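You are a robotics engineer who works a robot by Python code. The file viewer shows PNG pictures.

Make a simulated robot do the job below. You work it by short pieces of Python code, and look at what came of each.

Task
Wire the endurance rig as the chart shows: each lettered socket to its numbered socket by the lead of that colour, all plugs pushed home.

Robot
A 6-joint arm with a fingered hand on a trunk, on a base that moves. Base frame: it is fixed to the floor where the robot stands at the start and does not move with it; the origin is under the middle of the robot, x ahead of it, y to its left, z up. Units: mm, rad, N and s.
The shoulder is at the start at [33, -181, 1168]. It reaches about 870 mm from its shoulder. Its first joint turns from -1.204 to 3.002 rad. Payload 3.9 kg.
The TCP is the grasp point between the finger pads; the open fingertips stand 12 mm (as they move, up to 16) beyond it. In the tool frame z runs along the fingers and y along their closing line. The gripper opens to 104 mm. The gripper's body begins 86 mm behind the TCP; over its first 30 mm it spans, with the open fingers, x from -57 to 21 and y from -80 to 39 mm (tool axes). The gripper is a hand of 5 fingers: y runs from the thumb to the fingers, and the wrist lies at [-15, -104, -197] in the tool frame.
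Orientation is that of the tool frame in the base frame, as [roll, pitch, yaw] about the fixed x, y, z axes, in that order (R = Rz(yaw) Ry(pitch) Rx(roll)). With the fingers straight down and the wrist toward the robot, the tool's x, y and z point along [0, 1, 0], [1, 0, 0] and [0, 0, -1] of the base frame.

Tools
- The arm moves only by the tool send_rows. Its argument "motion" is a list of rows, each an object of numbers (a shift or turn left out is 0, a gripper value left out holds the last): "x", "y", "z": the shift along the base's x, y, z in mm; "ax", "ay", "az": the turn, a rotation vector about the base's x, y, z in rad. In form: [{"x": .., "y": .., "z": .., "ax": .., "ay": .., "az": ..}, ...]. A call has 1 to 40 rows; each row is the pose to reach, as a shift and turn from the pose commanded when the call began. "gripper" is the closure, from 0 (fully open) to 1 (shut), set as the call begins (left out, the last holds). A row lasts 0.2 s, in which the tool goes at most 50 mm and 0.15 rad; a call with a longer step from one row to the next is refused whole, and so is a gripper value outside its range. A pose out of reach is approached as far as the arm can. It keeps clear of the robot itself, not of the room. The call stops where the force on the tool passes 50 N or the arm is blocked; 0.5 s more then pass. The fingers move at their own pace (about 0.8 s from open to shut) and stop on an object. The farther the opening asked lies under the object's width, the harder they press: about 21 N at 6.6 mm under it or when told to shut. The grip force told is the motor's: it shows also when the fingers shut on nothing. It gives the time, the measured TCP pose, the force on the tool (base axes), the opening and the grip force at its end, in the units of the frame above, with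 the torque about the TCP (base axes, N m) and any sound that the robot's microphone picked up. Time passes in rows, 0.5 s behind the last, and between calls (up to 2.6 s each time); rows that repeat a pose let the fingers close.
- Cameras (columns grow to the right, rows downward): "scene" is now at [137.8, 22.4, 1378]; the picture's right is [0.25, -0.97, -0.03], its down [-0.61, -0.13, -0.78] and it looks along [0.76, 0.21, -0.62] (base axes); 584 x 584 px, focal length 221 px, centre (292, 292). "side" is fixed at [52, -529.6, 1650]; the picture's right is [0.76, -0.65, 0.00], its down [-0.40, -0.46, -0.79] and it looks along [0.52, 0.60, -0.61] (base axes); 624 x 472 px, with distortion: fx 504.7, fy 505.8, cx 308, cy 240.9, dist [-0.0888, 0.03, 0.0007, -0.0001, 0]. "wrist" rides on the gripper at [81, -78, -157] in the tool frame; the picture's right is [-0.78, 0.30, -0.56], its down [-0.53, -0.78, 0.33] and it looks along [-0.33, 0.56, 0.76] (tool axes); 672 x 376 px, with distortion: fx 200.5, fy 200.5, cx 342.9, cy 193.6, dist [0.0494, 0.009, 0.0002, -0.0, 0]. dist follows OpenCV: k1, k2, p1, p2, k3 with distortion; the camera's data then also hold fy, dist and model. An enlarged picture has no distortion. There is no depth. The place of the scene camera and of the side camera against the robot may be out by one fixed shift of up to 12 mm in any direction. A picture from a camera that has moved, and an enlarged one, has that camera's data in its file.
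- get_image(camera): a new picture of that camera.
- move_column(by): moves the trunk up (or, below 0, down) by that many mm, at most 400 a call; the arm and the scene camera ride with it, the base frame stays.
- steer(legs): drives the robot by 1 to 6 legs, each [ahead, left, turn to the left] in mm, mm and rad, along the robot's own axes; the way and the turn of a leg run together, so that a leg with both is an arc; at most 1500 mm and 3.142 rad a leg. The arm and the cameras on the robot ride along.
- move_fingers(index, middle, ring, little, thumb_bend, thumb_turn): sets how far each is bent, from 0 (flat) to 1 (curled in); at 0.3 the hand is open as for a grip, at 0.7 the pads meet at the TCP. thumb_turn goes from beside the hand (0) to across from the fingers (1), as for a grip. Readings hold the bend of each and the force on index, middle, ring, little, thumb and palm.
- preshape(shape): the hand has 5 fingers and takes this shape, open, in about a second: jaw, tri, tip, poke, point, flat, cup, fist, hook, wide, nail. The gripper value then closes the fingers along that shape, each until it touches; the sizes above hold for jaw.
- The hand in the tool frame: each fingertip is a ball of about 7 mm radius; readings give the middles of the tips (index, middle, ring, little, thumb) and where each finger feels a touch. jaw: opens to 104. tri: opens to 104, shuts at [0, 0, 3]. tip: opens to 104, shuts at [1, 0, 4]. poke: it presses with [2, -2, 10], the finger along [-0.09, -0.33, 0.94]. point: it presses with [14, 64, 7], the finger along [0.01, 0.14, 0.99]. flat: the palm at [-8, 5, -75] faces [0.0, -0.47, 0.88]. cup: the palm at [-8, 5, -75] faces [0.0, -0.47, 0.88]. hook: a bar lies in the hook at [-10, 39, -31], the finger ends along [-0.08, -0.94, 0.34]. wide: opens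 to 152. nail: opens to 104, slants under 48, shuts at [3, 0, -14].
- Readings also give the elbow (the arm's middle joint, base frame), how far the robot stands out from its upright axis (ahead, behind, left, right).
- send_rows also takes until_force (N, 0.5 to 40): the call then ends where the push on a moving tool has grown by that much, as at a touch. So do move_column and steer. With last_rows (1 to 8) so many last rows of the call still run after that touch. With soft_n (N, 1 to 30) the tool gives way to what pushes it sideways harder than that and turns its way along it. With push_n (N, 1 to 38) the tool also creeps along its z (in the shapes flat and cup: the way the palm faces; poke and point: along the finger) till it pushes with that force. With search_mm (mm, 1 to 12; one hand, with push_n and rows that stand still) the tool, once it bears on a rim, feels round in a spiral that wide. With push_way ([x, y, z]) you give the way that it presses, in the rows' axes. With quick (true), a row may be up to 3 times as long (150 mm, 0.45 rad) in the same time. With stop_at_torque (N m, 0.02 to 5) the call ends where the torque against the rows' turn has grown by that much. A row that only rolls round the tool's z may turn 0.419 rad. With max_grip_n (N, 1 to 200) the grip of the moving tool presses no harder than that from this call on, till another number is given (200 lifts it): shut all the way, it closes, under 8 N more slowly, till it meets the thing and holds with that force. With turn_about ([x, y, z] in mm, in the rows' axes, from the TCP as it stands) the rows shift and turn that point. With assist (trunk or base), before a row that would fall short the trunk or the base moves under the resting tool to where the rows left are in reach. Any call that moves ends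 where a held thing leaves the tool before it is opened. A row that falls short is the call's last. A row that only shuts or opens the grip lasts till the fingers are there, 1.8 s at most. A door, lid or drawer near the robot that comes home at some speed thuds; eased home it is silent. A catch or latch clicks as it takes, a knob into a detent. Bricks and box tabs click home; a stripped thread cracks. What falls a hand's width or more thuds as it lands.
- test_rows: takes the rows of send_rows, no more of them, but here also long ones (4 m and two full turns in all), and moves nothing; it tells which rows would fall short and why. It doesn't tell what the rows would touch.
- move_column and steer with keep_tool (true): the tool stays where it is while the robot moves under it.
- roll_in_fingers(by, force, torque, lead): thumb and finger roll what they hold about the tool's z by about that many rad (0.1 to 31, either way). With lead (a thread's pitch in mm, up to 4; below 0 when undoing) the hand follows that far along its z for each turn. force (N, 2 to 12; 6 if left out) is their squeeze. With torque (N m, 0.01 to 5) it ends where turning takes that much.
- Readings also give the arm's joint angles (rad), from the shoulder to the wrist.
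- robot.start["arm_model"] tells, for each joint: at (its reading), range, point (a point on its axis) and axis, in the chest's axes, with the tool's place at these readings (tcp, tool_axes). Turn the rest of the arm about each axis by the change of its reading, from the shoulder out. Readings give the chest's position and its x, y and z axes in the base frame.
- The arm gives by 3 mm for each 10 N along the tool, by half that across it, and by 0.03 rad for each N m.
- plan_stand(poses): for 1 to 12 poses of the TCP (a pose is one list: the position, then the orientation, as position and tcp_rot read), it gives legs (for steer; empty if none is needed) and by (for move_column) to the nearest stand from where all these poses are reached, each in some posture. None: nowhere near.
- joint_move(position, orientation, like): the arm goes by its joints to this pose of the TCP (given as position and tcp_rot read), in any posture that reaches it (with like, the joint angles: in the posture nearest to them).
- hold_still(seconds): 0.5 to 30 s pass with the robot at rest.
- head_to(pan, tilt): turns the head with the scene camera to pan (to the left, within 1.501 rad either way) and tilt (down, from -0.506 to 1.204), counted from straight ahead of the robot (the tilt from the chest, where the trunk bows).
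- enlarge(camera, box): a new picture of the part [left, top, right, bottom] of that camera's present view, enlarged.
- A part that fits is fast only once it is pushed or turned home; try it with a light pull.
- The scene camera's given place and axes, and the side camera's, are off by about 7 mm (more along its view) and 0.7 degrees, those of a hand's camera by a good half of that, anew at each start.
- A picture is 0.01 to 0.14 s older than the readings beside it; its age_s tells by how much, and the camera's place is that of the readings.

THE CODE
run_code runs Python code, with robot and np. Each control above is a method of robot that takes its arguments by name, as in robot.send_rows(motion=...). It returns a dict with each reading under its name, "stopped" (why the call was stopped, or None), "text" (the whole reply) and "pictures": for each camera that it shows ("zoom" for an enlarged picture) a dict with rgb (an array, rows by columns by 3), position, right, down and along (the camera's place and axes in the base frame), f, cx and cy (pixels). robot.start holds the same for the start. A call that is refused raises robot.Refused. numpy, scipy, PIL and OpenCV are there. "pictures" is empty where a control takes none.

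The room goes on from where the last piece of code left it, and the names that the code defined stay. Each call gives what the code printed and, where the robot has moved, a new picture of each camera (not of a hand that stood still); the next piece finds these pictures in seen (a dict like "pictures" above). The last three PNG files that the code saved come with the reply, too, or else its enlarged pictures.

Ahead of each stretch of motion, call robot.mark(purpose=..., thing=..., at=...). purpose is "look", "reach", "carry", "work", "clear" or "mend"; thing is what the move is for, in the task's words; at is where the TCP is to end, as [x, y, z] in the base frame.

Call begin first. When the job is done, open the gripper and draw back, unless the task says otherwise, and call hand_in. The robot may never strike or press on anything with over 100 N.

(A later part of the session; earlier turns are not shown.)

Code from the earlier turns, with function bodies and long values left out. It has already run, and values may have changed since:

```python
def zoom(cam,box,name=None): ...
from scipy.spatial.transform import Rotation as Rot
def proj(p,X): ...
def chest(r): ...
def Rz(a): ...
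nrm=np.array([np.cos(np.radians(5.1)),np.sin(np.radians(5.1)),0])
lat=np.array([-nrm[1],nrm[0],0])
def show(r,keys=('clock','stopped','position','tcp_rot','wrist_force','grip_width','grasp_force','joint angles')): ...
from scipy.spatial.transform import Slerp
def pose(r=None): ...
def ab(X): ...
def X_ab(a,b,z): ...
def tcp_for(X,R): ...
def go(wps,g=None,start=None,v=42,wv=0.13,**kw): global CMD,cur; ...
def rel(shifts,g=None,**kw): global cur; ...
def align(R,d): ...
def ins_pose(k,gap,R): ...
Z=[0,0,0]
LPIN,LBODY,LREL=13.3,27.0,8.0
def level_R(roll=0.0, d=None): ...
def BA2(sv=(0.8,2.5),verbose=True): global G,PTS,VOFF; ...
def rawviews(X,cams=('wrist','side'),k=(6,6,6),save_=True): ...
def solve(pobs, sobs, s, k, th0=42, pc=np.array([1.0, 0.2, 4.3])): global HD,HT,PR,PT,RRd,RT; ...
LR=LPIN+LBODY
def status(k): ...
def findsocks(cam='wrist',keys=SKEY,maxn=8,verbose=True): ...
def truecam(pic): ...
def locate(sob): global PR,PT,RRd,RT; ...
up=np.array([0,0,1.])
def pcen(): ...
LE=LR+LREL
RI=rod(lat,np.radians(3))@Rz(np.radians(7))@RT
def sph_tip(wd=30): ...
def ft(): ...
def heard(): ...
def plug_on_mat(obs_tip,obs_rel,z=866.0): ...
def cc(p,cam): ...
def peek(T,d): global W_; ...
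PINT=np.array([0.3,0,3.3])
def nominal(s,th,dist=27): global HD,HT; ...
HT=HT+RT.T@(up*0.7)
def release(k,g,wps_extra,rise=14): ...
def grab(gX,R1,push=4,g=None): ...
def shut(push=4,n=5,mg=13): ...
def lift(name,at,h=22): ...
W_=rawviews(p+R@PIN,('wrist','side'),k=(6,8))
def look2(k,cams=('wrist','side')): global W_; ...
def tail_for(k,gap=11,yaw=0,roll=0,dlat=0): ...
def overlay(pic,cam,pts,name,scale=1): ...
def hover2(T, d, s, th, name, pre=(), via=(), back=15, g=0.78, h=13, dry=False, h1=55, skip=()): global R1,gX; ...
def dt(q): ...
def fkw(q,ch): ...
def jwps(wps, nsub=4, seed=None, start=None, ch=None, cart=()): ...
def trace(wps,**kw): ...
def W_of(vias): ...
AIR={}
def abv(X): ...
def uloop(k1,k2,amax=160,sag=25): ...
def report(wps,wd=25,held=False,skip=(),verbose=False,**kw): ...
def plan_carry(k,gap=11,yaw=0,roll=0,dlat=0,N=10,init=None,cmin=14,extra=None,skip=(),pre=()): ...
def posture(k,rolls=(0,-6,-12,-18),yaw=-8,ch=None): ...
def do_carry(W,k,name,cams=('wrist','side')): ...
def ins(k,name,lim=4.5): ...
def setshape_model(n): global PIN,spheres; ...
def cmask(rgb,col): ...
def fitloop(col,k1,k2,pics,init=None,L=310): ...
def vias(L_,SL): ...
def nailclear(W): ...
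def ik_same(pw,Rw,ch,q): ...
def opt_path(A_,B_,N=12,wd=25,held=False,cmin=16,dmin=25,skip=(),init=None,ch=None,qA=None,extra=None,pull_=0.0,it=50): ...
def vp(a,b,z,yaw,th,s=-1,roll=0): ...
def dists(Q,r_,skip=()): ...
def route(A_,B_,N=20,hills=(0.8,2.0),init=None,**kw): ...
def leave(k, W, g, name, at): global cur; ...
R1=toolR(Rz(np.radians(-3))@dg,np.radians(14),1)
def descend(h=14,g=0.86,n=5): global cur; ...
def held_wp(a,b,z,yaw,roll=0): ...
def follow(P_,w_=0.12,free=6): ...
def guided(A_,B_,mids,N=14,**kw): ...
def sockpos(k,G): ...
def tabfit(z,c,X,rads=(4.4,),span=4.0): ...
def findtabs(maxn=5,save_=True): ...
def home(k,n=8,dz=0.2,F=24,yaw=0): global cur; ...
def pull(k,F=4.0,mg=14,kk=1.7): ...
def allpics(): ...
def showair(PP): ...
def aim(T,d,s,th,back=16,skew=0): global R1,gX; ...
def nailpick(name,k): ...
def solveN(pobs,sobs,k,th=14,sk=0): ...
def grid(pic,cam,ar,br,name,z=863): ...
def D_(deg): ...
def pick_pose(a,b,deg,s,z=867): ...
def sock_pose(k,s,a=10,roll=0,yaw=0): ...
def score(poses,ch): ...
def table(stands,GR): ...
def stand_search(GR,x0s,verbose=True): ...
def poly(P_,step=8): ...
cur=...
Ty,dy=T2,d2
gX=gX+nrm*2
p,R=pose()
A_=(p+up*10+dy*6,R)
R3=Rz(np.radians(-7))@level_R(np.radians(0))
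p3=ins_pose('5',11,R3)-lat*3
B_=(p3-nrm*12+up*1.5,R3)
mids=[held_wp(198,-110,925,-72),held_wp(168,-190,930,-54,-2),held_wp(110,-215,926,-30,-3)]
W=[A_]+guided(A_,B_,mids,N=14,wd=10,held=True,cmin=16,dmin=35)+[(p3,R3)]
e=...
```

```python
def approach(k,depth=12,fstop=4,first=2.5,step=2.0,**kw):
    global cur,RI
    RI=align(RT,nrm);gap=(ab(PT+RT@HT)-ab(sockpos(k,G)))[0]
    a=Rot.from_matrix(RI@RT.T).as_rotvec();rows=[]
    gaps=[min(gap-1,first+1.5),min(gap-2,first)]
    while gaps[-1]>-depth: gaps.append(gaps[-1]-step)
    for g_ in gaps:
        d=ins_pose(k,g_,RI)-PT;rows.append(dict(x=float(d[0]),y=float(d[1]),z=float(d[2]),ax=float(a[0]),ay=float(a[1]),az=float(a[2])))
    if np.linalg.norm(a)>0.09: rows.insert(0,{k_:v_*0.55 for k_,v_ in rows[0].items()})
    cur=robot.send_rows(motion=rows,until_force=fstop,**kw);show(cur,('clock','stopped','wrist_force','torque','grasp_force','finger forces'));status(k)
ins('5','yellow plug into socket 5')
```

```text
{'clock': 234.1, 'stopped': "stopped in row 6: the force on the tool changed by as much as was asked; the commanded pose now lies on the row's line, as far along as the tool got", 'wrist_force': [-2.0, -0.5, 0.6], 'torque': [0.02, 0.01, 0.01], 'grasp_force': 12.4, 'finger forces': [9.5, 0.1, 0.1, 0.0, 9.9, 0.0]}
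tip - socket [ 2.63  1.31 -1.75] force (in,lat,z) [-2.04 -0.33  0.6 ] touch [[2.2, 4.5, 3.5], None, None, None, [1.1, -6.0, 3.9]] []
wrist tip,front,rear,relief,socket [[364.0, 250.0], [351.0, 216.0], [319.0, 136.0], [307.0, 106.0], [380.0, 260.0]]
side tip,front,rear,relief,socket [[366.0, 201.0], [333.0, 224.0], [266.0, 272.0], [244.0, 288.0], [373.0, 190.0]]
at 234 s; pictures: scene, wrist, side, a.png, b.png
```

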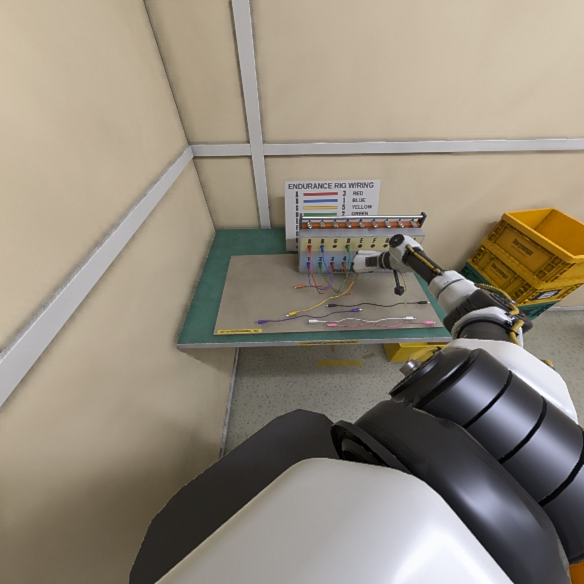

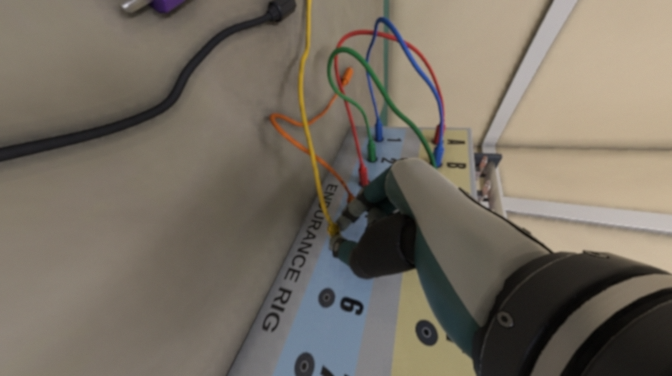

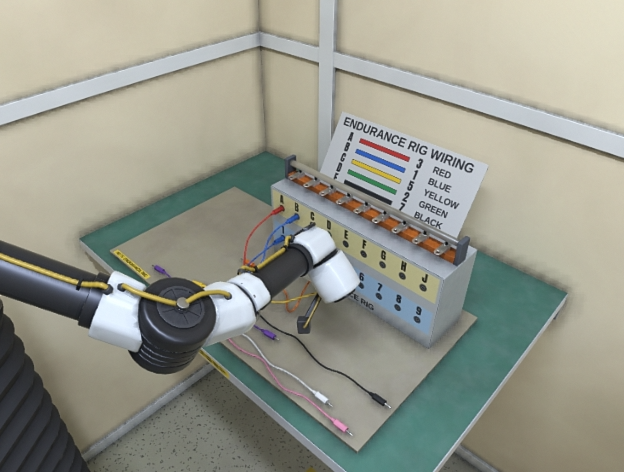

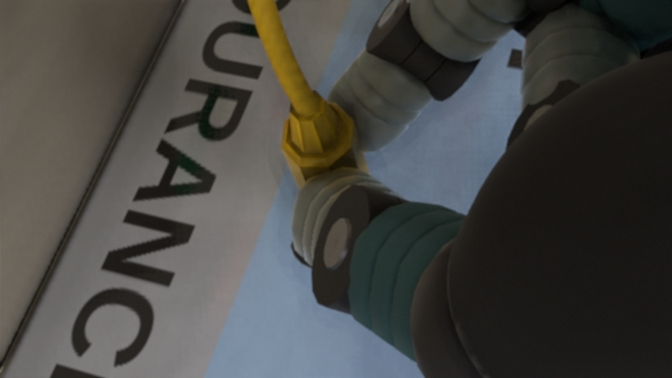

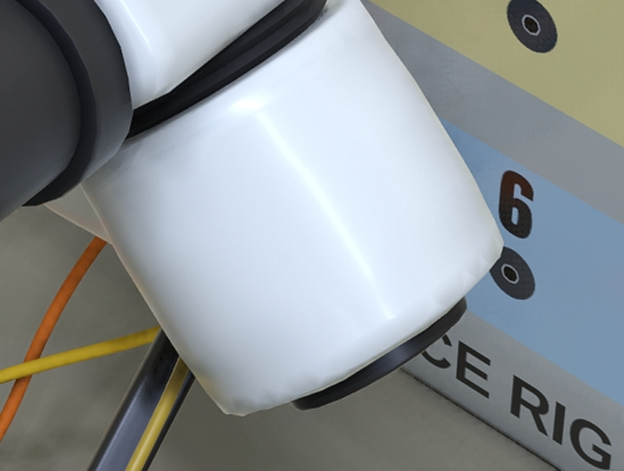

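```python
ob=findsocks(maxn=4);print(locate(ob));print(ab(PT+RT@HT)-ab(sockpos('5',G)),cur['joint angles'],dt(cur['joint angles']))
d=RT@HD;print(np.degrees(np.arctan2(d@lat,d@nrm)),np.degrees(np.arcsin(d[2])))
zz=zoom('scene',[335,245,375,285],'a.png')
```

```text
F [-1.2  -0.92]; 6 [-1.13 -1.02]; 
[ 0.51 -0.41  1.17 -0.64 -0.41  0.08]
[ 1.91 -0.15 -1.41] [0.073, 1.08, 0.0, 1.121, 1.901, -0.757, -2.07] -94.57
-0.22931443245852773 -0.03578151861911806
at 234 s; pictures: a.png
```

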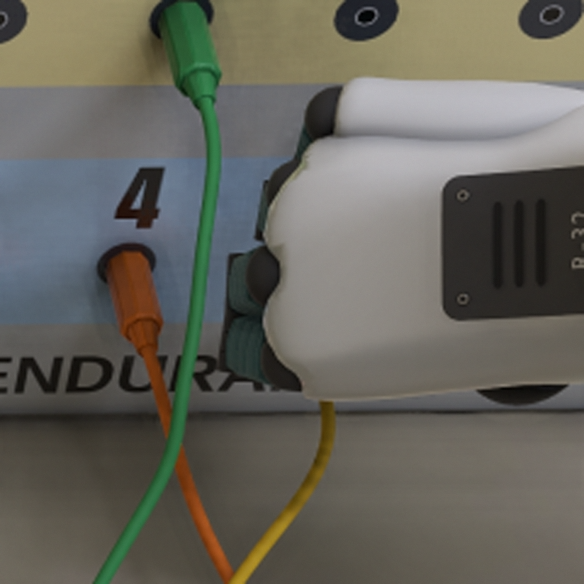

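```python
rel([Z]*3,push_n=10,push_way=nrm.tolist(),search_mm=3);print(heard(),cur['text'][:400]);status('5');ft();look2('5',('wrist',))
```

```text
{'clock': 236.5, 'stopped': 'stopped in row 3: the held thing left the tool; the commanded pose is now the measured one', 'position': [620.4, 38.8, 924.0], 'wrist_force': [0.0, 0.4, 0.1], 'torque': [0.02, 0.0, 0.0], 'grip_width': 0.0, 'grasp_force': 10.0, 'finger forces': [0.1, 0.0, 0.1, 0.0, 0.0, 0.0]}
['the tool went since the first touch: [2.9, 0.6, 1.1]'] clock: 236.5
position: [620.4, 38.8, 924.0]
tcp_rot: [3.133, 0.763, -3.044]
wrist_force: [0.0, 0.4, 0.1]
mean force: [-3.33, -0.3, 0.23]
torque: [0.02, 0.0, 0.0]
grip_width: 0.0
grasp_force: 10.0
shape: tip
bend: [0.67, 0.93, 0.95, 0.97, 0.7, 1.0]
finger forces: [0.1, 0.0, 0.1, 0.0, 0.0, 0.0]
fingertips: [[2.7, 6.0, 4.6], [-9.8, -4.4, -48.6], [-25.3, -6.2, -54.9], [-36.2, -7.5, -61.4], [0.6, -6.5,
tip - socket [-3.32 -1.78  2.65] force (in,lat,z) [0.03 0.4  0.1 ] touch None []
  tips [2.7, 6.0, 4.6] [0.6, -6.5, 3.4] touch None
wrist tip,front,rear,relief,socket [[364.0, 250.0], [351.0, 216.0], [319.0, 136.0], [307.0, 106.0], [356.0, 234.0]]
at 237 s; pictures: scene, wrist, side, a.png
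```

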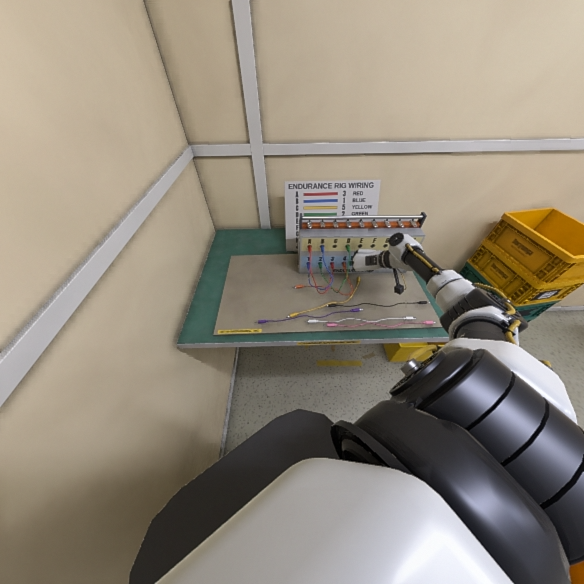

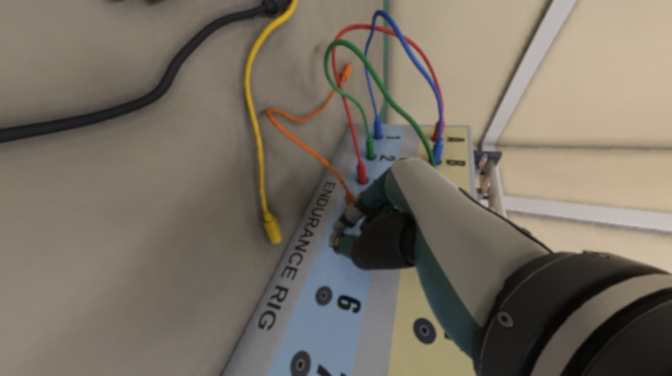

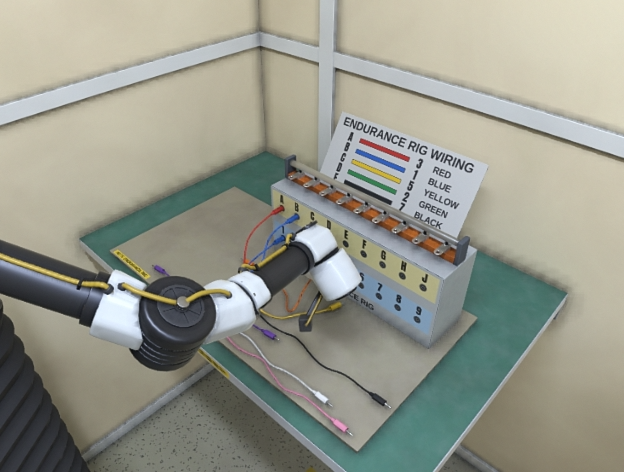

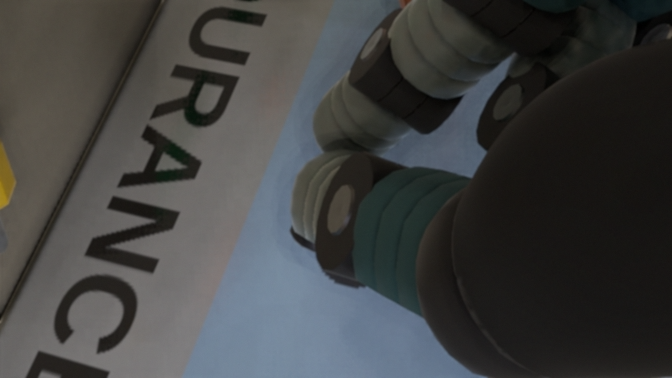

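```python
V=rawviews(X_ab(35,-210,866),('wrist','side','scene'),k=(5,8,12))
for c in V: print(c,proj(cc(V[c],c),[X_ab(35,-210,866)]).round())
```

```text
wrist [[334. 190.]]
side [[314. 237.]]
scene [[300. 307.]]
at 237 s; pictures: a.png, b.png, c.png
```

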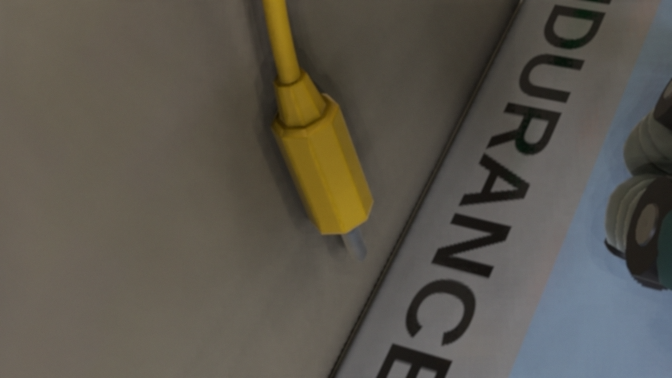

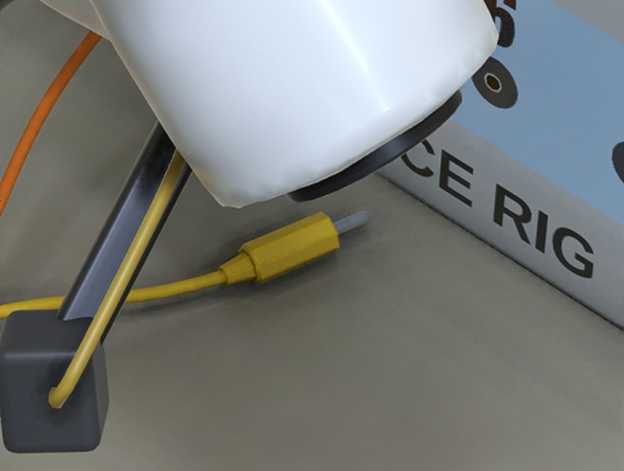

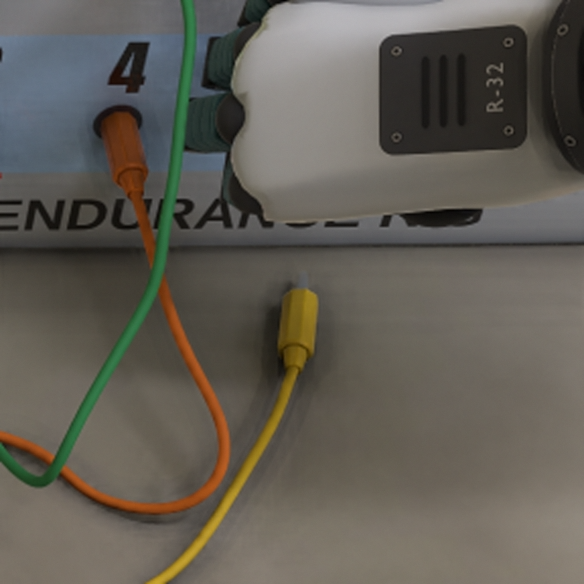

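```python
cw,cs,cn=[cc(V[c],c) for c in ('wrist','side','scene')]
Ty,dy=plug_on_mat([(cw,360,254),(cs,368,215)],[(cw,288,79),(cs,223,274)])
AIR['orange']=poly([(36,-144,919),(70,-146,903),(100,-158,875),(125,-150,862)])
for th in (47,50):
    aim(Ty,dy,-1,th,16);A=np.array(list(sph_tip(20).values()));names=list(sph_tip(20))
    print(ab(gX),{k:(round(v_.min(),1),names[v_.argmin()]) for k,v_ in dists(abv(tcp_for(gX,R1)+A[:,:3]@R1.T),A[:,3]).items()},score([(tcp_for(gX,R1),R1)],chest(cur)))
```

```text
tri [  19.18 -215.68  867.46] [0.1, 0.1] spread [[16.8, -214.9], [18.1, -214.9]]
   tri [  65.25 -204.18  869.01] [0.5, 0.5] spread [[62.2, -203.0], [62.7, -201.6]]
tip [  17.44 -214.87  866.  ] dir -10.8 len 46.7
[  45.66 -207.    867.5 ] {'rig': (np.float64(34.1), 'itip'), 'rail': (np.float64(60.6), 'lpip'), 'mat': (np.float64(-10.3), 'itip'), 'plugs': (np.float64(30.4), 'rpip'), 'cords': (np.float64(8.7), 'ipip')} [(np.float64(0.9592479362664738), np.float64(59.57), array([-0.09,  0.96,  0.  ,  1.26,  1.49, -0.36, -1.63]))]
[  45.66 -207.    867.5 ] {'rig': (np.float64(34.1), 'itip'), 'rail': (np.float64(63.8), 'lpip'), 'mat': (np.float64(-10.3), 'itip'), 'plugs': (np.float64(30.6), 'rpip'), 'cords': (np.float64(7.7), 'ipip')} [(np.float64(0.9507057076661398), np.float64(50.71), array([-0.12,  0.95,  0.  ,  1.28,  1.49, -0.29, -1.65]))]
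at 237 s; pictures: none, as the robot has not moved
```

```python
Ty=X_ab(18.3,-215,866);dy=D_(-10.3);aim(Ty,dy,-1,47,16)
p,R=pose();W=[(p-nrm*10-up*3-lat*3,R),(tcp_for(gX+up*13,R1),R1)]
if report(W,wd=20,v=22,wv=0.1):
    robot.mark(purpose='mend',thing='yellow lead, right plug (slipped to the mat)',at=tcp_for(gX,R1).tolist())
    go(W,g=0.82,v=22,wv=0.1);ft();peek(Ty,dy)
```

```text
rows 5 det 54.37 margin 0.92 err 0.2 dq 0.2 {'rig': (28.9, 'ttip', 0), 'rail': (50.9, 'ttip', 0), 'mat': (12.7, 'itip', 4), 'plugs': (18.7, 'itip', 0), 'cords': (10.9, 'ipip', 4)}
 pinch [[36, -194, 919], [41, -199, 911], [45, -203, 901], [46, -206, 887], [47, -207, 880]]
every row is in reach
{'clock': 238.0, 'stopped': None, 'position': [602.1, 20.6, 882.9], 'tcp_rot': [3.14, 0.824, 2.958], 'wrist_force': [0.1, -0.1, 0.4], 'grip_width': 19.8, 'grasp_force': 0.0, 'joint angles': [-0.169, 1.014, 0.0, 1.339, 1.456, -0.309, -1.518]}
  err [ 0.84 -0.69 -0.07] [ 0.02 -0.22 -0.15]
  tips [1.6, 16.4, 4.1] [0.1, -18.3, 2.6] touch None
wrist fingers [[400.0, 120.0], [342.0, 317.0]] pinch,tip,relief [[303.0, 186.0], [325.0, 258.0], [269.0, 123.0]]
side fingers [[290.0, 192.0], [360.0, 264.0]] pinch,tip,relief [[318.0, 258.0], [408.0, 223.0], [257.0, 289.0]]
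at 238 s; pictures: scene, wrist, side, a.png, b.png
```

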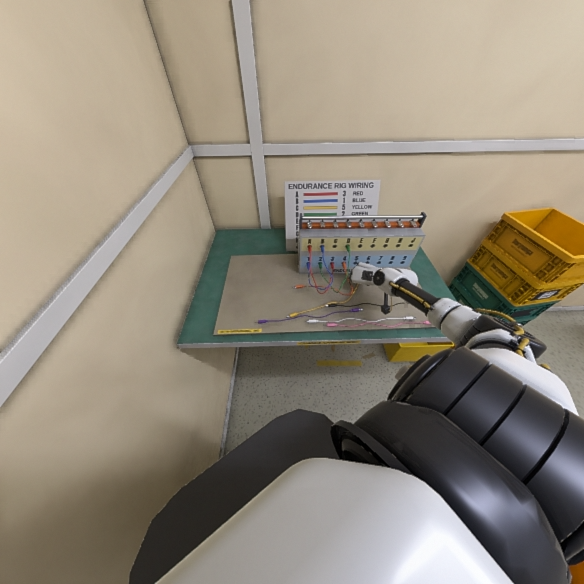

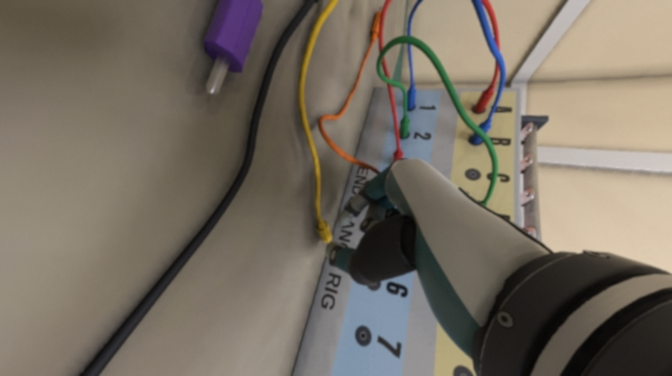

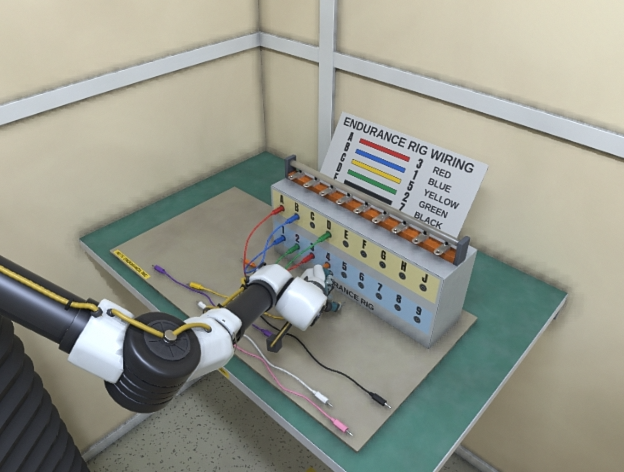

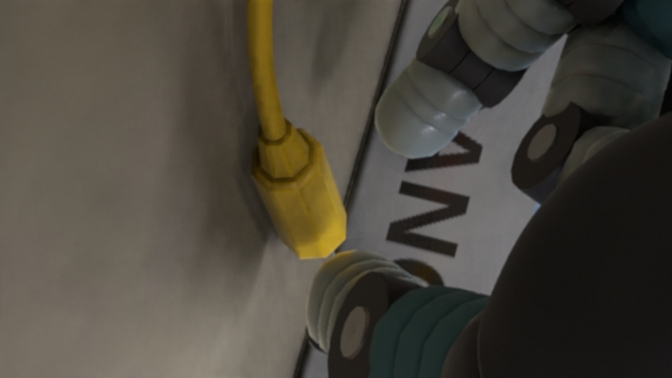

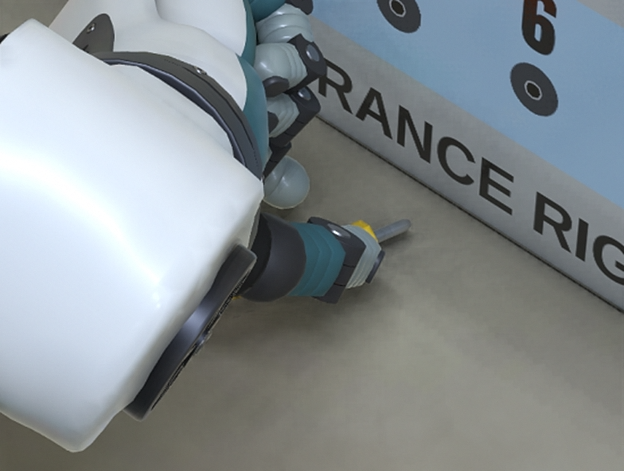

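```python
gX=gX+Rz(np.pi/2)@dy*0.0
ok=grab(gX,R1,g=0.82)
def tippick(name,k,purpose='carry',h=22):
    shut();print(cur['touch'])
    if min(cur['finger forces'][0],cur['finger forces'][4])>4:
        robot.mark(purpose=purpose,thing=name,at=(sockpos(k,G)-nrm*40).tolist())
        rel([up*h*0.23,up*h*0.6,up*h]);ft()
    nominal(-1,47,29);look2(k)
if ok: tippick('yellow lead, right plug','5','mend')
```

```text
{'clock': 239.4, 'stopped': None, 'position': [599.9, 22.5, 870.8], 'wrist_force': [-0.1, 0.0, 0.3], 'torque': [-0.01, 0.01, 0.0], 'grip_width': 19.8, 'grasp_force': 0.1, 'finger forces': [0.0, 0.0, 0.0, 0.0, 0.0, 0.0]}
{'clock': 240.1, 'stopped': None, 'position': [600.4, 22.7, 870.1], 'wrist_force': [0.4, -0.9, 1.9], 'torque': [0.03, -0.03, 0.0], 'grip_width': 20.2, 'grasp_force': 0.0, 'finger forces': [1.8, 0.0, 0.0, 0.0, 0.1, 0.1]}
  tips [-0.5, 17.1, 4.1] [0.1, -18.3, 2.6] touch [[2.5, 17.4, 12.2], None, None, None, None]
  pinch [  47.31 -205.87  867.65] target [  46.58 -207.35  867.5 ]
{'clock': 241.6, 'stopped': None, 'position': [600.2, 23.3, 869.5], 'wrist_force': [0.1, 2.4, 3.4], 'torque': [0.05, -0.03, 0.02], 'grip_width': 0.3, 'grasp_force': 13.1, 'finger forces': [13.7, 0.1, 0.0, 0.1, 10.9, 0.0]}
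  tips [1.2, 5.0, 3.6] [-1.5, -16.4, 2.9] touch [[2.1, 1.3, 5.4], None, None, None, [-0.1, -10.8, 3.6]]
  pinch [  47.45 -205.26  867.05]
[[2.1, 1.3, 5.4], None, None, None, [-0.1, -10.8, 3.6]]
{'clock': 242.8, 'stopped': None, 'position': [600.4, 22.4, 888.2], 'wrist_force': [-0.3, 0.1, -0.1], 'torque': [-0.01, 0.0, 0.01], 'grip_width': 3.2, 'grasp_force': 6.2, 'finger forces': [6.5, 0.0, 0.0, 0.0, 6.7, 0.0]}
  tips [2.1, 5.4, 4.5] [-0.6, -15.3, 4.1] touch [[2.6, 0.7, 4.2], None, None, None, [1.4, -10.2, 3.9]]
wrist tip,front,rear,relief,socket [[354.0, 250.0], [343.0, 220.0], [319.0, 146.0], [309.0, 118.0], [584.0, 174.0]]
side tip,front,rear,relief,socket [[383.0, 206.0], [342.0, 224.0], [258.0, 260.0], [230.0, 272.0], [364.0, 31.0]]
at 243 s; pictures: scene, wrist, side, a.png, b.png
```

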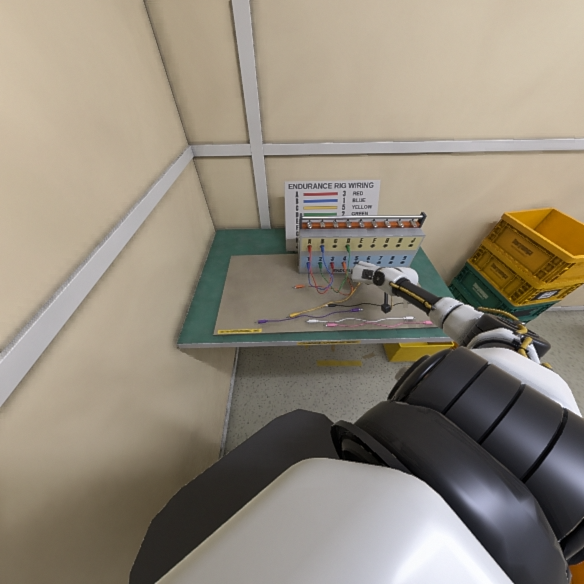

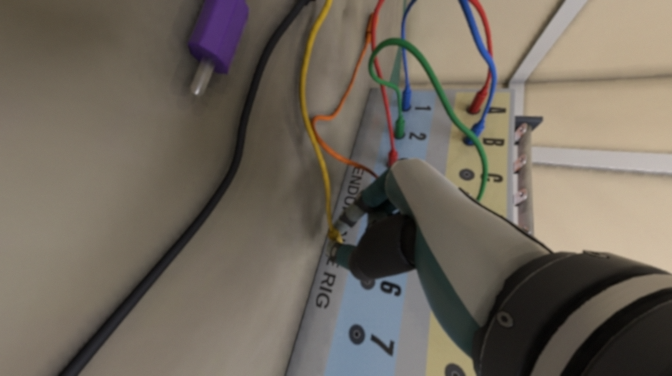

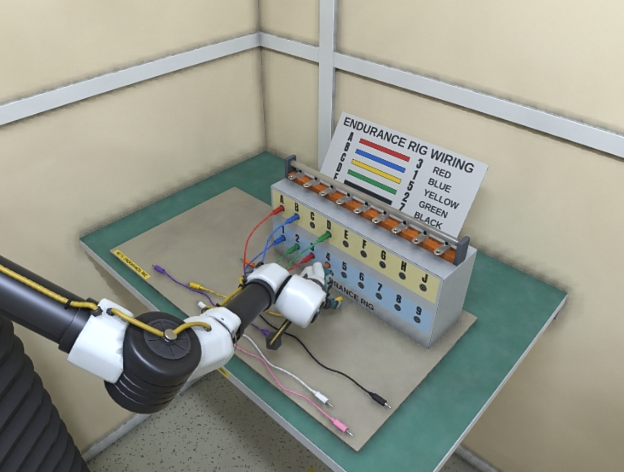

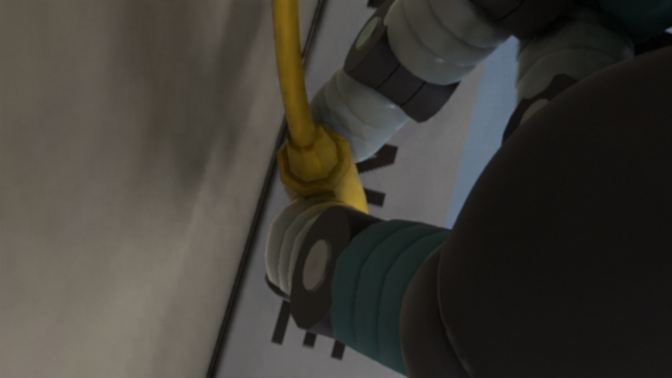

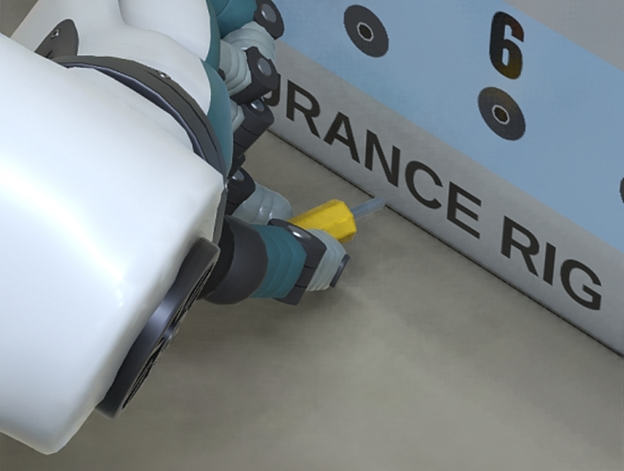

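```python
Wl=W_.copy();obl=findsocks(maxn=4)
e=solve([('wrist',W_['wrist'],LE,303,139),('wrist',W_['wrist'],LR,312,166),('side',W_['side'],0,383,201),('side',W_['side'],LPIN,346,218)],obl,-1,'5',44,pc=pcen())
print(proj(cc(W_['side'],'side'),[sockpos('5',G),sockpos('6',G)]))
posture('5',rolls=(0,-3));V=rawviews(PT+RT@HT,('scene',),k=(16,))
```

```text
7 [-1.93 -0.17]; C [-2.54  0.72]; 
HT [-18.95  -4.39  27.17] theta 47.6 skew 3.8 pinch from tip 30.6 dpose [-0.73  0.57  1.87  0.14 -1.1   0.58  0.    0.  ]
res [-0.   0.4  0.4 -0.9  0.7 -0.6 -0.6  0.8] [ 0.   0.2  0.2 -0.1] [-0.2  1.2 -0.3]
tip - socket (a,b,z) [ 18.65 -25.24 -33.85] yaw -11.5 pitch -0.2
[[364.2   31.37]
 [500.02 114.18]]
0 [(-91.4, 0.99, 0.0), (-71.8, 1.01, 0.1), (-51.54, 1.0, 0.0), (-42.21, 0.93, 0.1)] [ 0.14  1.01  0.    1.1   1.76 -0.67 -2.02] {'rig': (9.2, 'itip', 0), 'rail': (37.7, 'lpip', 0), 'mat': (53.7, 'itip', 0), 'plug4': (11.2, 'idip', 0), 'plugD': (11.2, 'lmcp', 0)}
-3 [(-92.36, 1.06, 0.0), (-71.26, 1.08, 0.1), (-59.74, 1.01, 0.0), (-50.88, 0.94, 0.1)] [ 0.12  1.    0.    1.14  1.65 -0.66 -1.94] {'rig': (9.2, 'itip', 0), 'rail': (38.0, 'lpip', 0), 'mat': (52.7, 'itip', 0), 'plug4': (9.8, 'idip', 0), 'plugD': (6.9, 'lmcp', 0)}
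at 243 s; pictures: a.png
```

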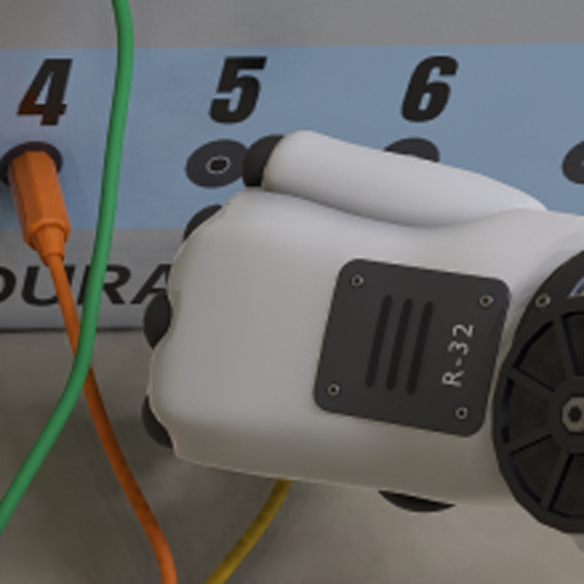

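```python
HT1,HD1=HT.copy(),HD.copy()
R3=Rz(np.radians(-2.5))@level_R(0);p3=ins_pose('5',7,R3)+(PR-PT);p,R=pose()
W=[(p*0.45+p3*0.55-nrm*6+up*5,Slerp([0,1],Rot.from_matrix([R,R3]))(0.6).as_matrix()),(p3-nrm*4,R3),(p3,R3)]
if report(W,wd=10,held=True,v=22,wv=0.1):
    robot.mark(purpose='mend',thing='yellow lead, right plug to socket 5',at=W[-1][0].tolist())
    go(W,v=22,wv=0.1);ft();print(cur['finger forces'],heard());look2('5')
```

```text
rows 4 det 47.1 margin 0.98 err 0.1 dq 0.13 {'rig': (5.3, 'pin', 3), 'rail': (27.3, 'pin', 3), 'mat': (24.7, 'body', 0), 'plugs': (14.1, 'idip', 3), 'cords': (11.7, 'imcp', 2)}
 pinch [[48, -203, 894], [47, -196, 907], [42, -186, 919], [36, -185, 920]]
every row is in reach
{'clock': 243.9, 'stopped': None, 'position': [608.6, 43.2, 923.0], 'tcp_rot': [-3.135, 0.831, 3.124], 'wrist_force': [-0.6, 0.1, 0.6], 'grip_width': 3.6, 'grasp_force': 6.2, 'joint angles': [-0.126, 1.121, 0.0, 1.344, 1.772, -0.443, -1.808]}
  err [-1.   -0.96  0.96] [-0.26 -0.05  0.13]
  tips [2.1, 5.4, 4.5] [-0.3, -15.3, 3.1] touch [[2.2, 1.7, 4.3], None, None, None, [1.4, -9.1, 3.6]]
[6.6, 0.0, 0.0, 0.1, 6.5, 0.0] []
wrist tip,front,rear,relief,socket [[358.0, 239.0], [346.0, 213.0], [319.0, 152.0], [309.0, 128.0], [367.0, 249.0]]
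side tip,front,rear,relief,socket [[373.0, 203.0], [339.0, 226.0], [269.0, 273.0], [246.0, 288.0], [389.0, 190.0]]
at 244 s; pictures: scene, wrist, side, a.png, b.png
```

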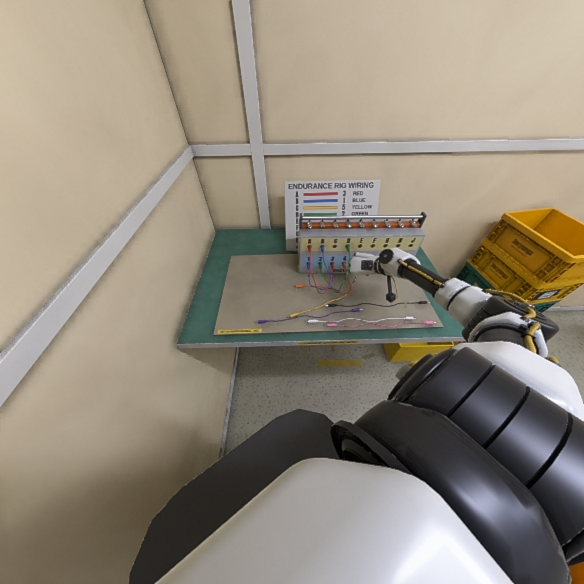

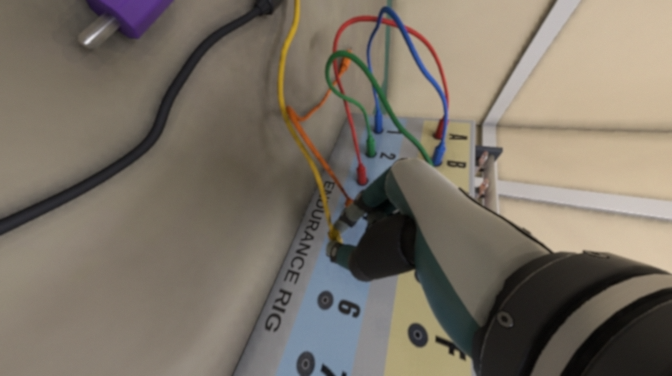

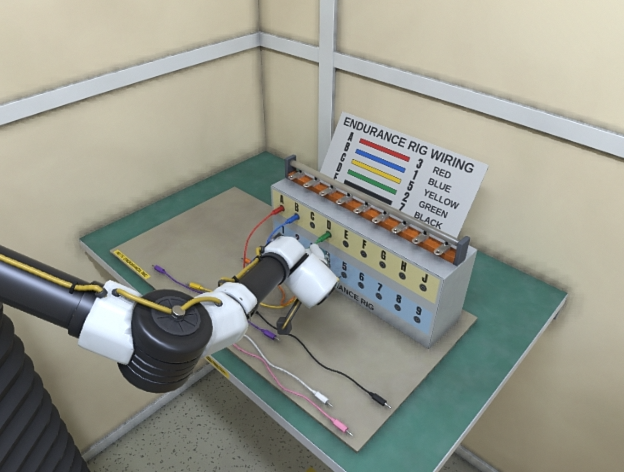

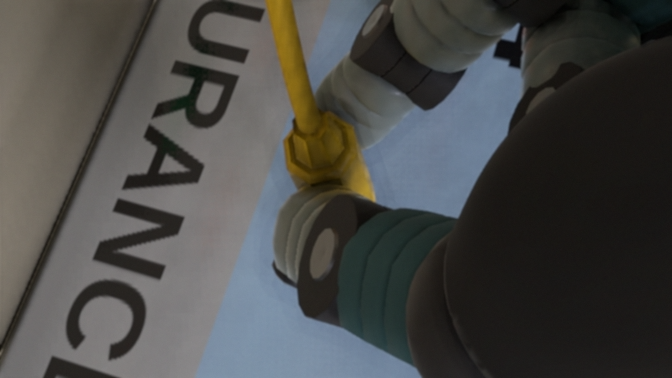

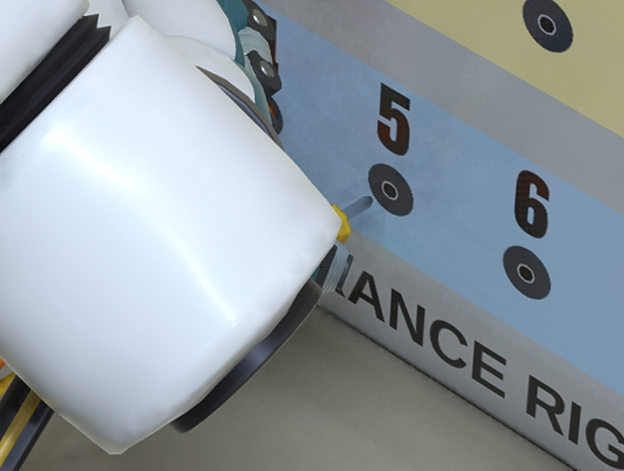

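```python
e=solve([('wrist',W_['wrist'],LE,308,123),('wrist',W_['wrist'],LR,317,150),('side',W_['side'],0,371,201),('side',W_['side'],LPIN,339,222)],findsocks(maxn=4),-1,'5',47,pc=pcen())
print(HT-HT1)
if abs(e[1])<5 and abs(e[2])<5:
    robot.mark(purpose='work',thing='yellow plug into socket 5',at=ins_pose('5',-13.3,align(RT,nrm)).tolist())
    approach('5',depth=12,fstop=3.5,first=2.5,step=1.6);look2('5')
```

```text
F [-1.16  0.86]; 6 [-1.21  0.67]; 7 [-1.24  0.69]; 
HT [-18.8   -4.58  27.73] theta 47.6 skew 2.7 pinch from tip 31.2 dpose [-0.    0.9   0.88 -1.09 -0.35  0.37  0.    0.  ]
res [ 0.   0.4  0.4 -0.6  0.8 -0.3 -0.9  0.4] [ 0.2 -0.2  0.1 -0.1 -0.1  0.1] [-0.7  1.3 -0.7]
tip - socket (a,b,z) [ 6.03  0.63 -0.29] yaw -3.2 pitch -0.1
[ 0.14 -0.19  0.56]
{'clock': 246.3, 'stopped': "stopped in row 9: the force on the tool changed by as much as was asked; the commanded pose now lies on the row's line, as far along as the tool got", 'wrist_force': [0.1, -3.9, 0.5], 'torque': [-0.01, -0.08, -0.1], 'grasp_force': 10.9, 'finger forces': [10.4, 0.1, 0.1, 0.0, 13.2, 0.1]}
tip - socket [-5.83 -2.38  0.3 ] force (in,lat,z) [-0.23 -3.89  0.5 ] touch [[8.3, -0.1, 3.8], None, None, None, [0.6, -10.0, 5.6]] []
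wrist tip,front,rear,relief,socket [[355.0, 239.0], [344.0, 213.0], [318.0, 148.0], [308.0, 124.0], [359.0, 212.0]]
side tip,front,rear,relief,socket [[372.0, 203.0], [339.0, 226.0], [272.0, 274.0], [250.0, 290.0], [349.0, 206.0]]
at 246 s; pictures: scene, wrist, side, a.png, b.png
```

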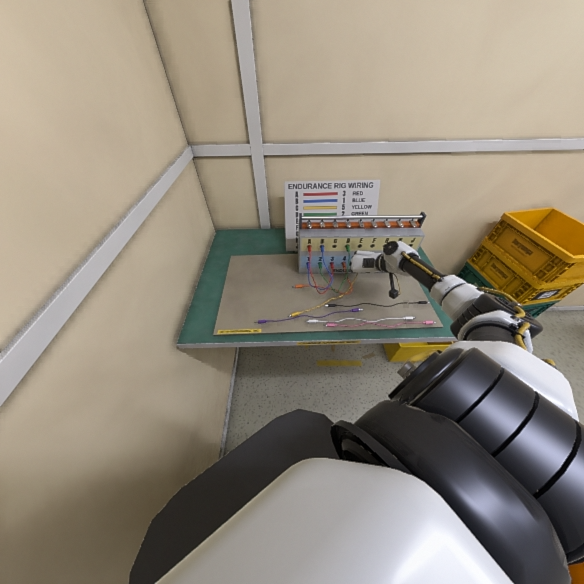

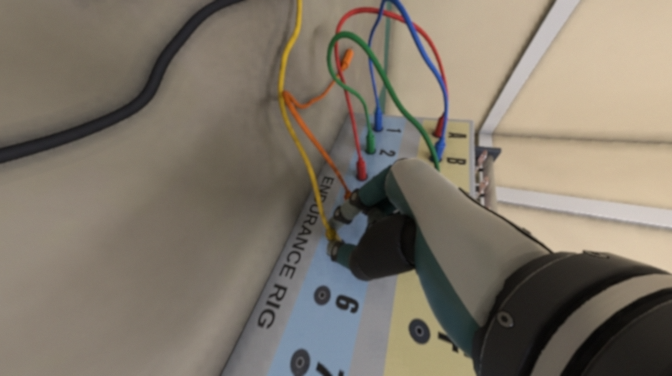

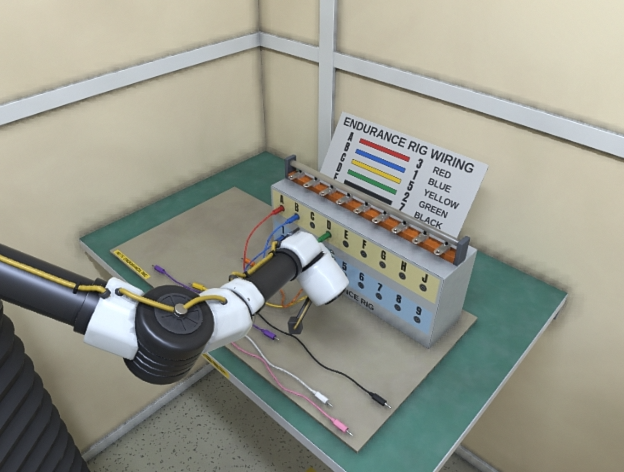

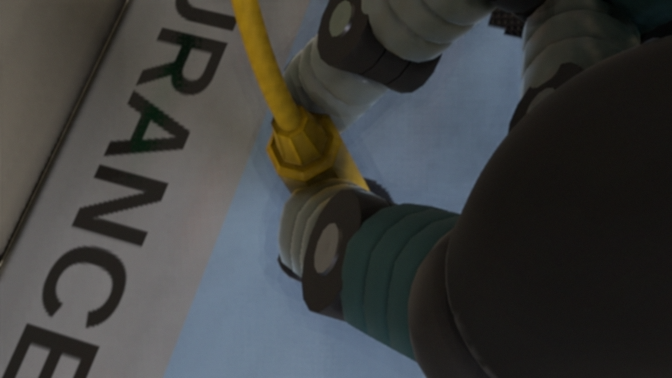

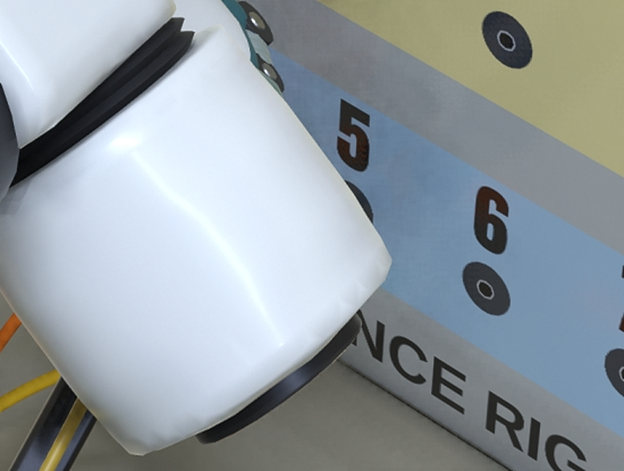

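```python
print(cur['fingertips'],cur['touch'])
ob=findsocks(maxn=4);print(locate(ob));c_=truecam(W_['wrist'])
FT=PT+np.array(cur['fingertips'])[[0,4]]@RT.T;print('tips',abv(FT)-ab(sockpos('5',G)))
print('socket, axis pts',proj(c_,[sockpos('5',G)-nrm*a for a in (0,13,27,35,40,49)]).round().tolist())
from PIL import Image
z_=zoom('wrist',[314,215,370,255],'a.png');Wz=z_
print(z_['rgb'].shape,z_['f'],proj(truecam(z_),[sockpos('5',G)-nrm*a for a in (0,13,27,35,40,49)]).round().tolist())
zz=zoom('scene',[335,245,375,285],'b.png')
```

```text
[[8.7, 4.9, 3.9], [-9.1, -2.1, -59.1], [-24.8, -3.7, -64.6], [-36.7, -6.3, -70.0], [-1.6, -15.0, 3.1]] [[8.3, -0.1, 3.8], None, None, None, [0.6, -10.0, 5.6]]
F [-1.88  1.22]; 6 [-1.63  1.2 ]; 7 [-1.62  1.06]; 
[-0.77  1.35  1.33 -0.82 -0.63 -0.02]
tips [[ 30.46   9.55  -3.55]
 [ 25.22 -10.64   4.68]]
socket, axis pts [[350.0, 219.0], [339.0, 191.0], [326.0, 159.0], [317.0, 139.0], [312.0, 125.0], [301.0, 99.0]]
(378, 672, 3) 1904.9 [[302.0, 291.0], [284.0, 248.0], [263.0, 197.0], [250.0, 165.0], [241.0, 143.0], [224.0, 102.0]]
at 246 s; pictures: a.png, b.png
```

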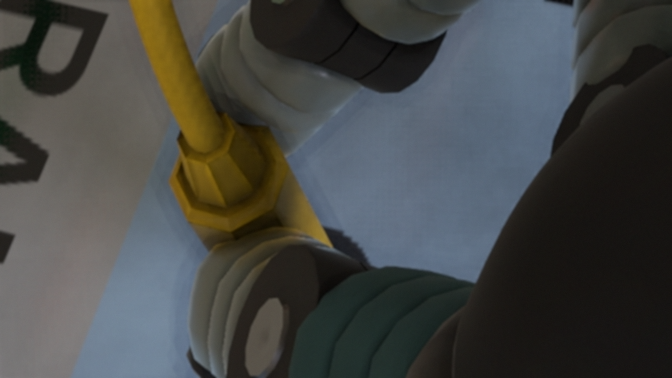

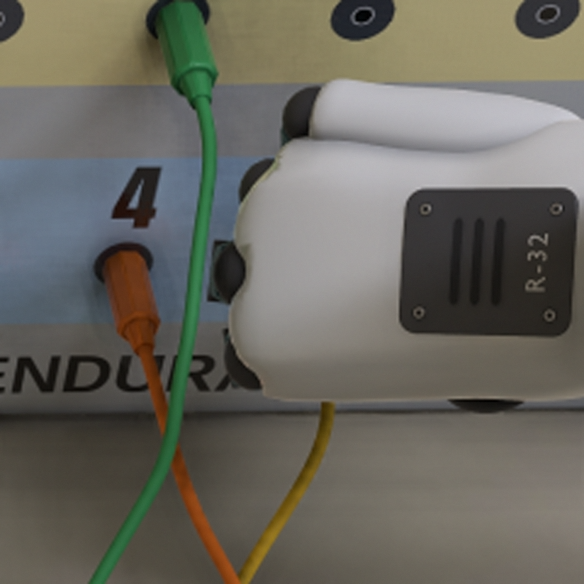

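```python
tgt=sockpos('5',G)-nrm*20.5-up*2.0;d_=tgt-(PT+RT@PINT);print(d_@nrm,d_@lat,d_[2])
robot.mark(purpose='work',thing='yellow plug into socket 5',at=(PR+d_).tolist())
rel([lat*(d_@lat)*0.3,lat*(d_@lat),d_],g=0.81);ft();print(heard())
ob=findsocks(maxn=4,verbose=False);print(locate(ob));z_=zoom('wrist',[314,215,370,255],'a.png')
print(proj(truecam(z_),[sockpos('5',G)-nrm*a for a in (0,13,27,35,40,49)]).round().tolist(),abv(PT+np.array(cur['fingertips'])[[0,4]]@RT.T)-ab(sockpos('5',G)))
```

```text
5.0255000569943995 -4.394035214618872 -5.0813601358272535
{'clock': 247.6, 'stopped': None, 'position': [625.8, 39.2, 918.5], 'wrist_force': [-0.9, -0.2, 0.4], 'torque': [0.0, -0.02, -0.02], 'grip_width': 19.2, 'grasp_force': 0.0, 'finger forces': [0.0, 0.0, 0.0, 0.0, 0.1, 0.0]}
  tips [1.4, 18.1, 5.0] [0.4, -17.9, 2.9] touch None
[]

[-0.32  0.89 -0.38 -1.1  -0.07  0.04]
[[348.0, 272.0], [332.0, 227.0], [314.0, 173.0], [302.0, 139.0], [294.0, 116.0], [279.0, 73.0]] [[ 19.65  20.36  -4.26]
 [ 22.38 -15.54  -2.02]]
at 248 s; pictures: scene, wrist, side, a.png
```

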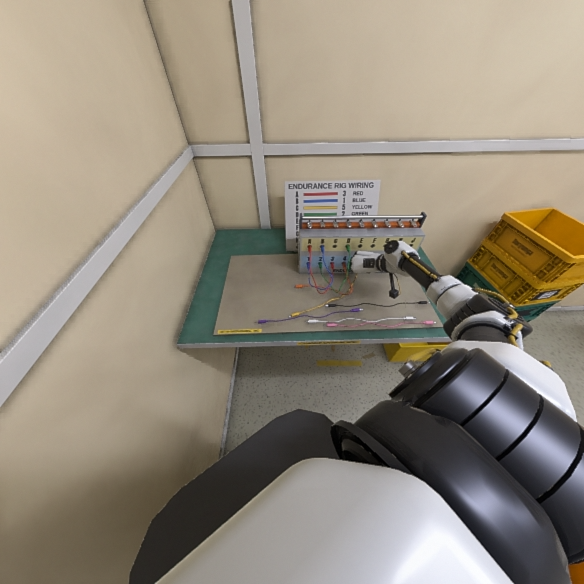

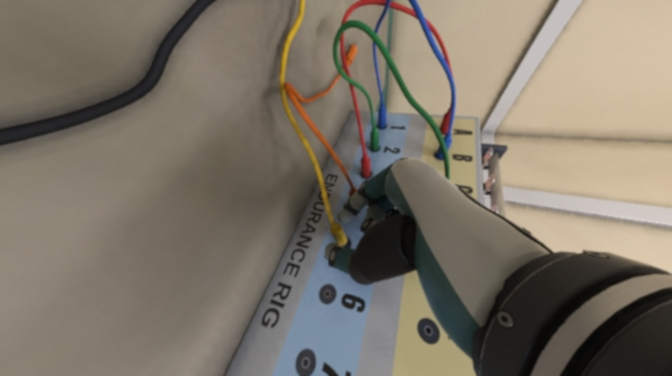

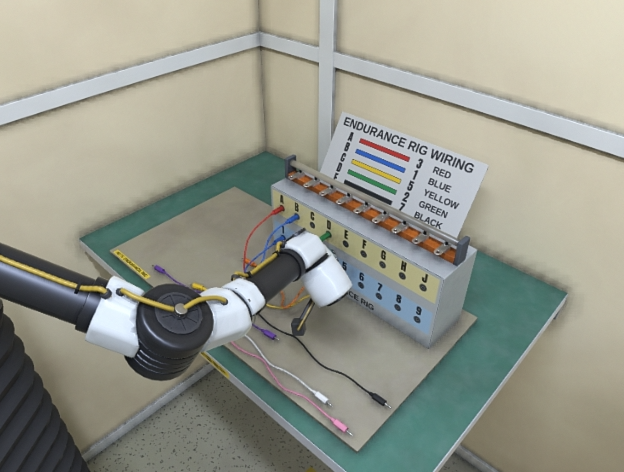

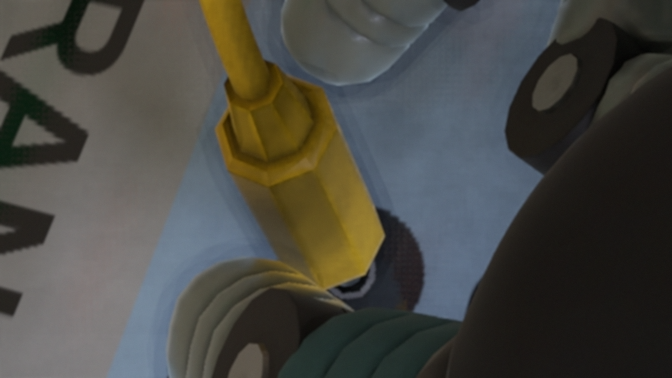

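```python
d_=-nrm*5-lat*2.0+up*0.3
rel([d_,d_],g=0.85)
rel([Z]*4,g=1.0,max_grip_n=12);ft();print(heard())
ob=findsocks(maxn=4,verbose=False);print(locate(ob));z_=zoom('wrist',[314,215,370,255],'a.png')
print(proj(truecam(z_),[sockpos('5',G)-nrm*a for a in (0,13,27,35,40,49)]).round().tolist(),abv(PT+np.array(cur['fingertips'])[[0,4]]@RT.T)-ab(sockpos('5',G)))
```

```text
{'clock': 249.1, 'stopped': None, 'position': [619.9, 36.3, 918.7], 'wrist_force': [0.1, -0.6, 0.0], 'torque': [0.0, 0.01, 0.0], 'grip_width': 15.2, 'grasp_force': 0.0, 'finger forces': [0.1, 0.0, 0.0, 0.0, 0.1, 0.1]}
{'clock': 250.5, 'stopped': None, 'position': [620.2, 36.2, 918.8], 'wrist_force': [0.7, -0.3, -0.4], 'torque': [0.02, 0.01, 0.04], 'grip_width': 7.1, 'grasp_force': 12.1, 'finger forces': [10.5, 0.0, 0.0, 0.0, 10.3, 0.0]}
  tips [0.5, 9.9, 4.4] [0.3, -11.2, 3.6] touch [[1.2, 6.4, 4.1], None, None, None, [0.0, -5.9, 3.2]]
[]

[-0.51  0.35  0.22 -0.79 -0.31 -0.18]
[[363.0, 270.0], [349.0, 225.0], [331.0, 172.0], [320.0, 139.0], [313.0, 117.0], [300.0, 75.0]] [[ 24.96   9.79  -3.54]
 [ 26.47 -11.26  -2.81]]
at 251 s; pictures: scene, wrist, side, a.png
```

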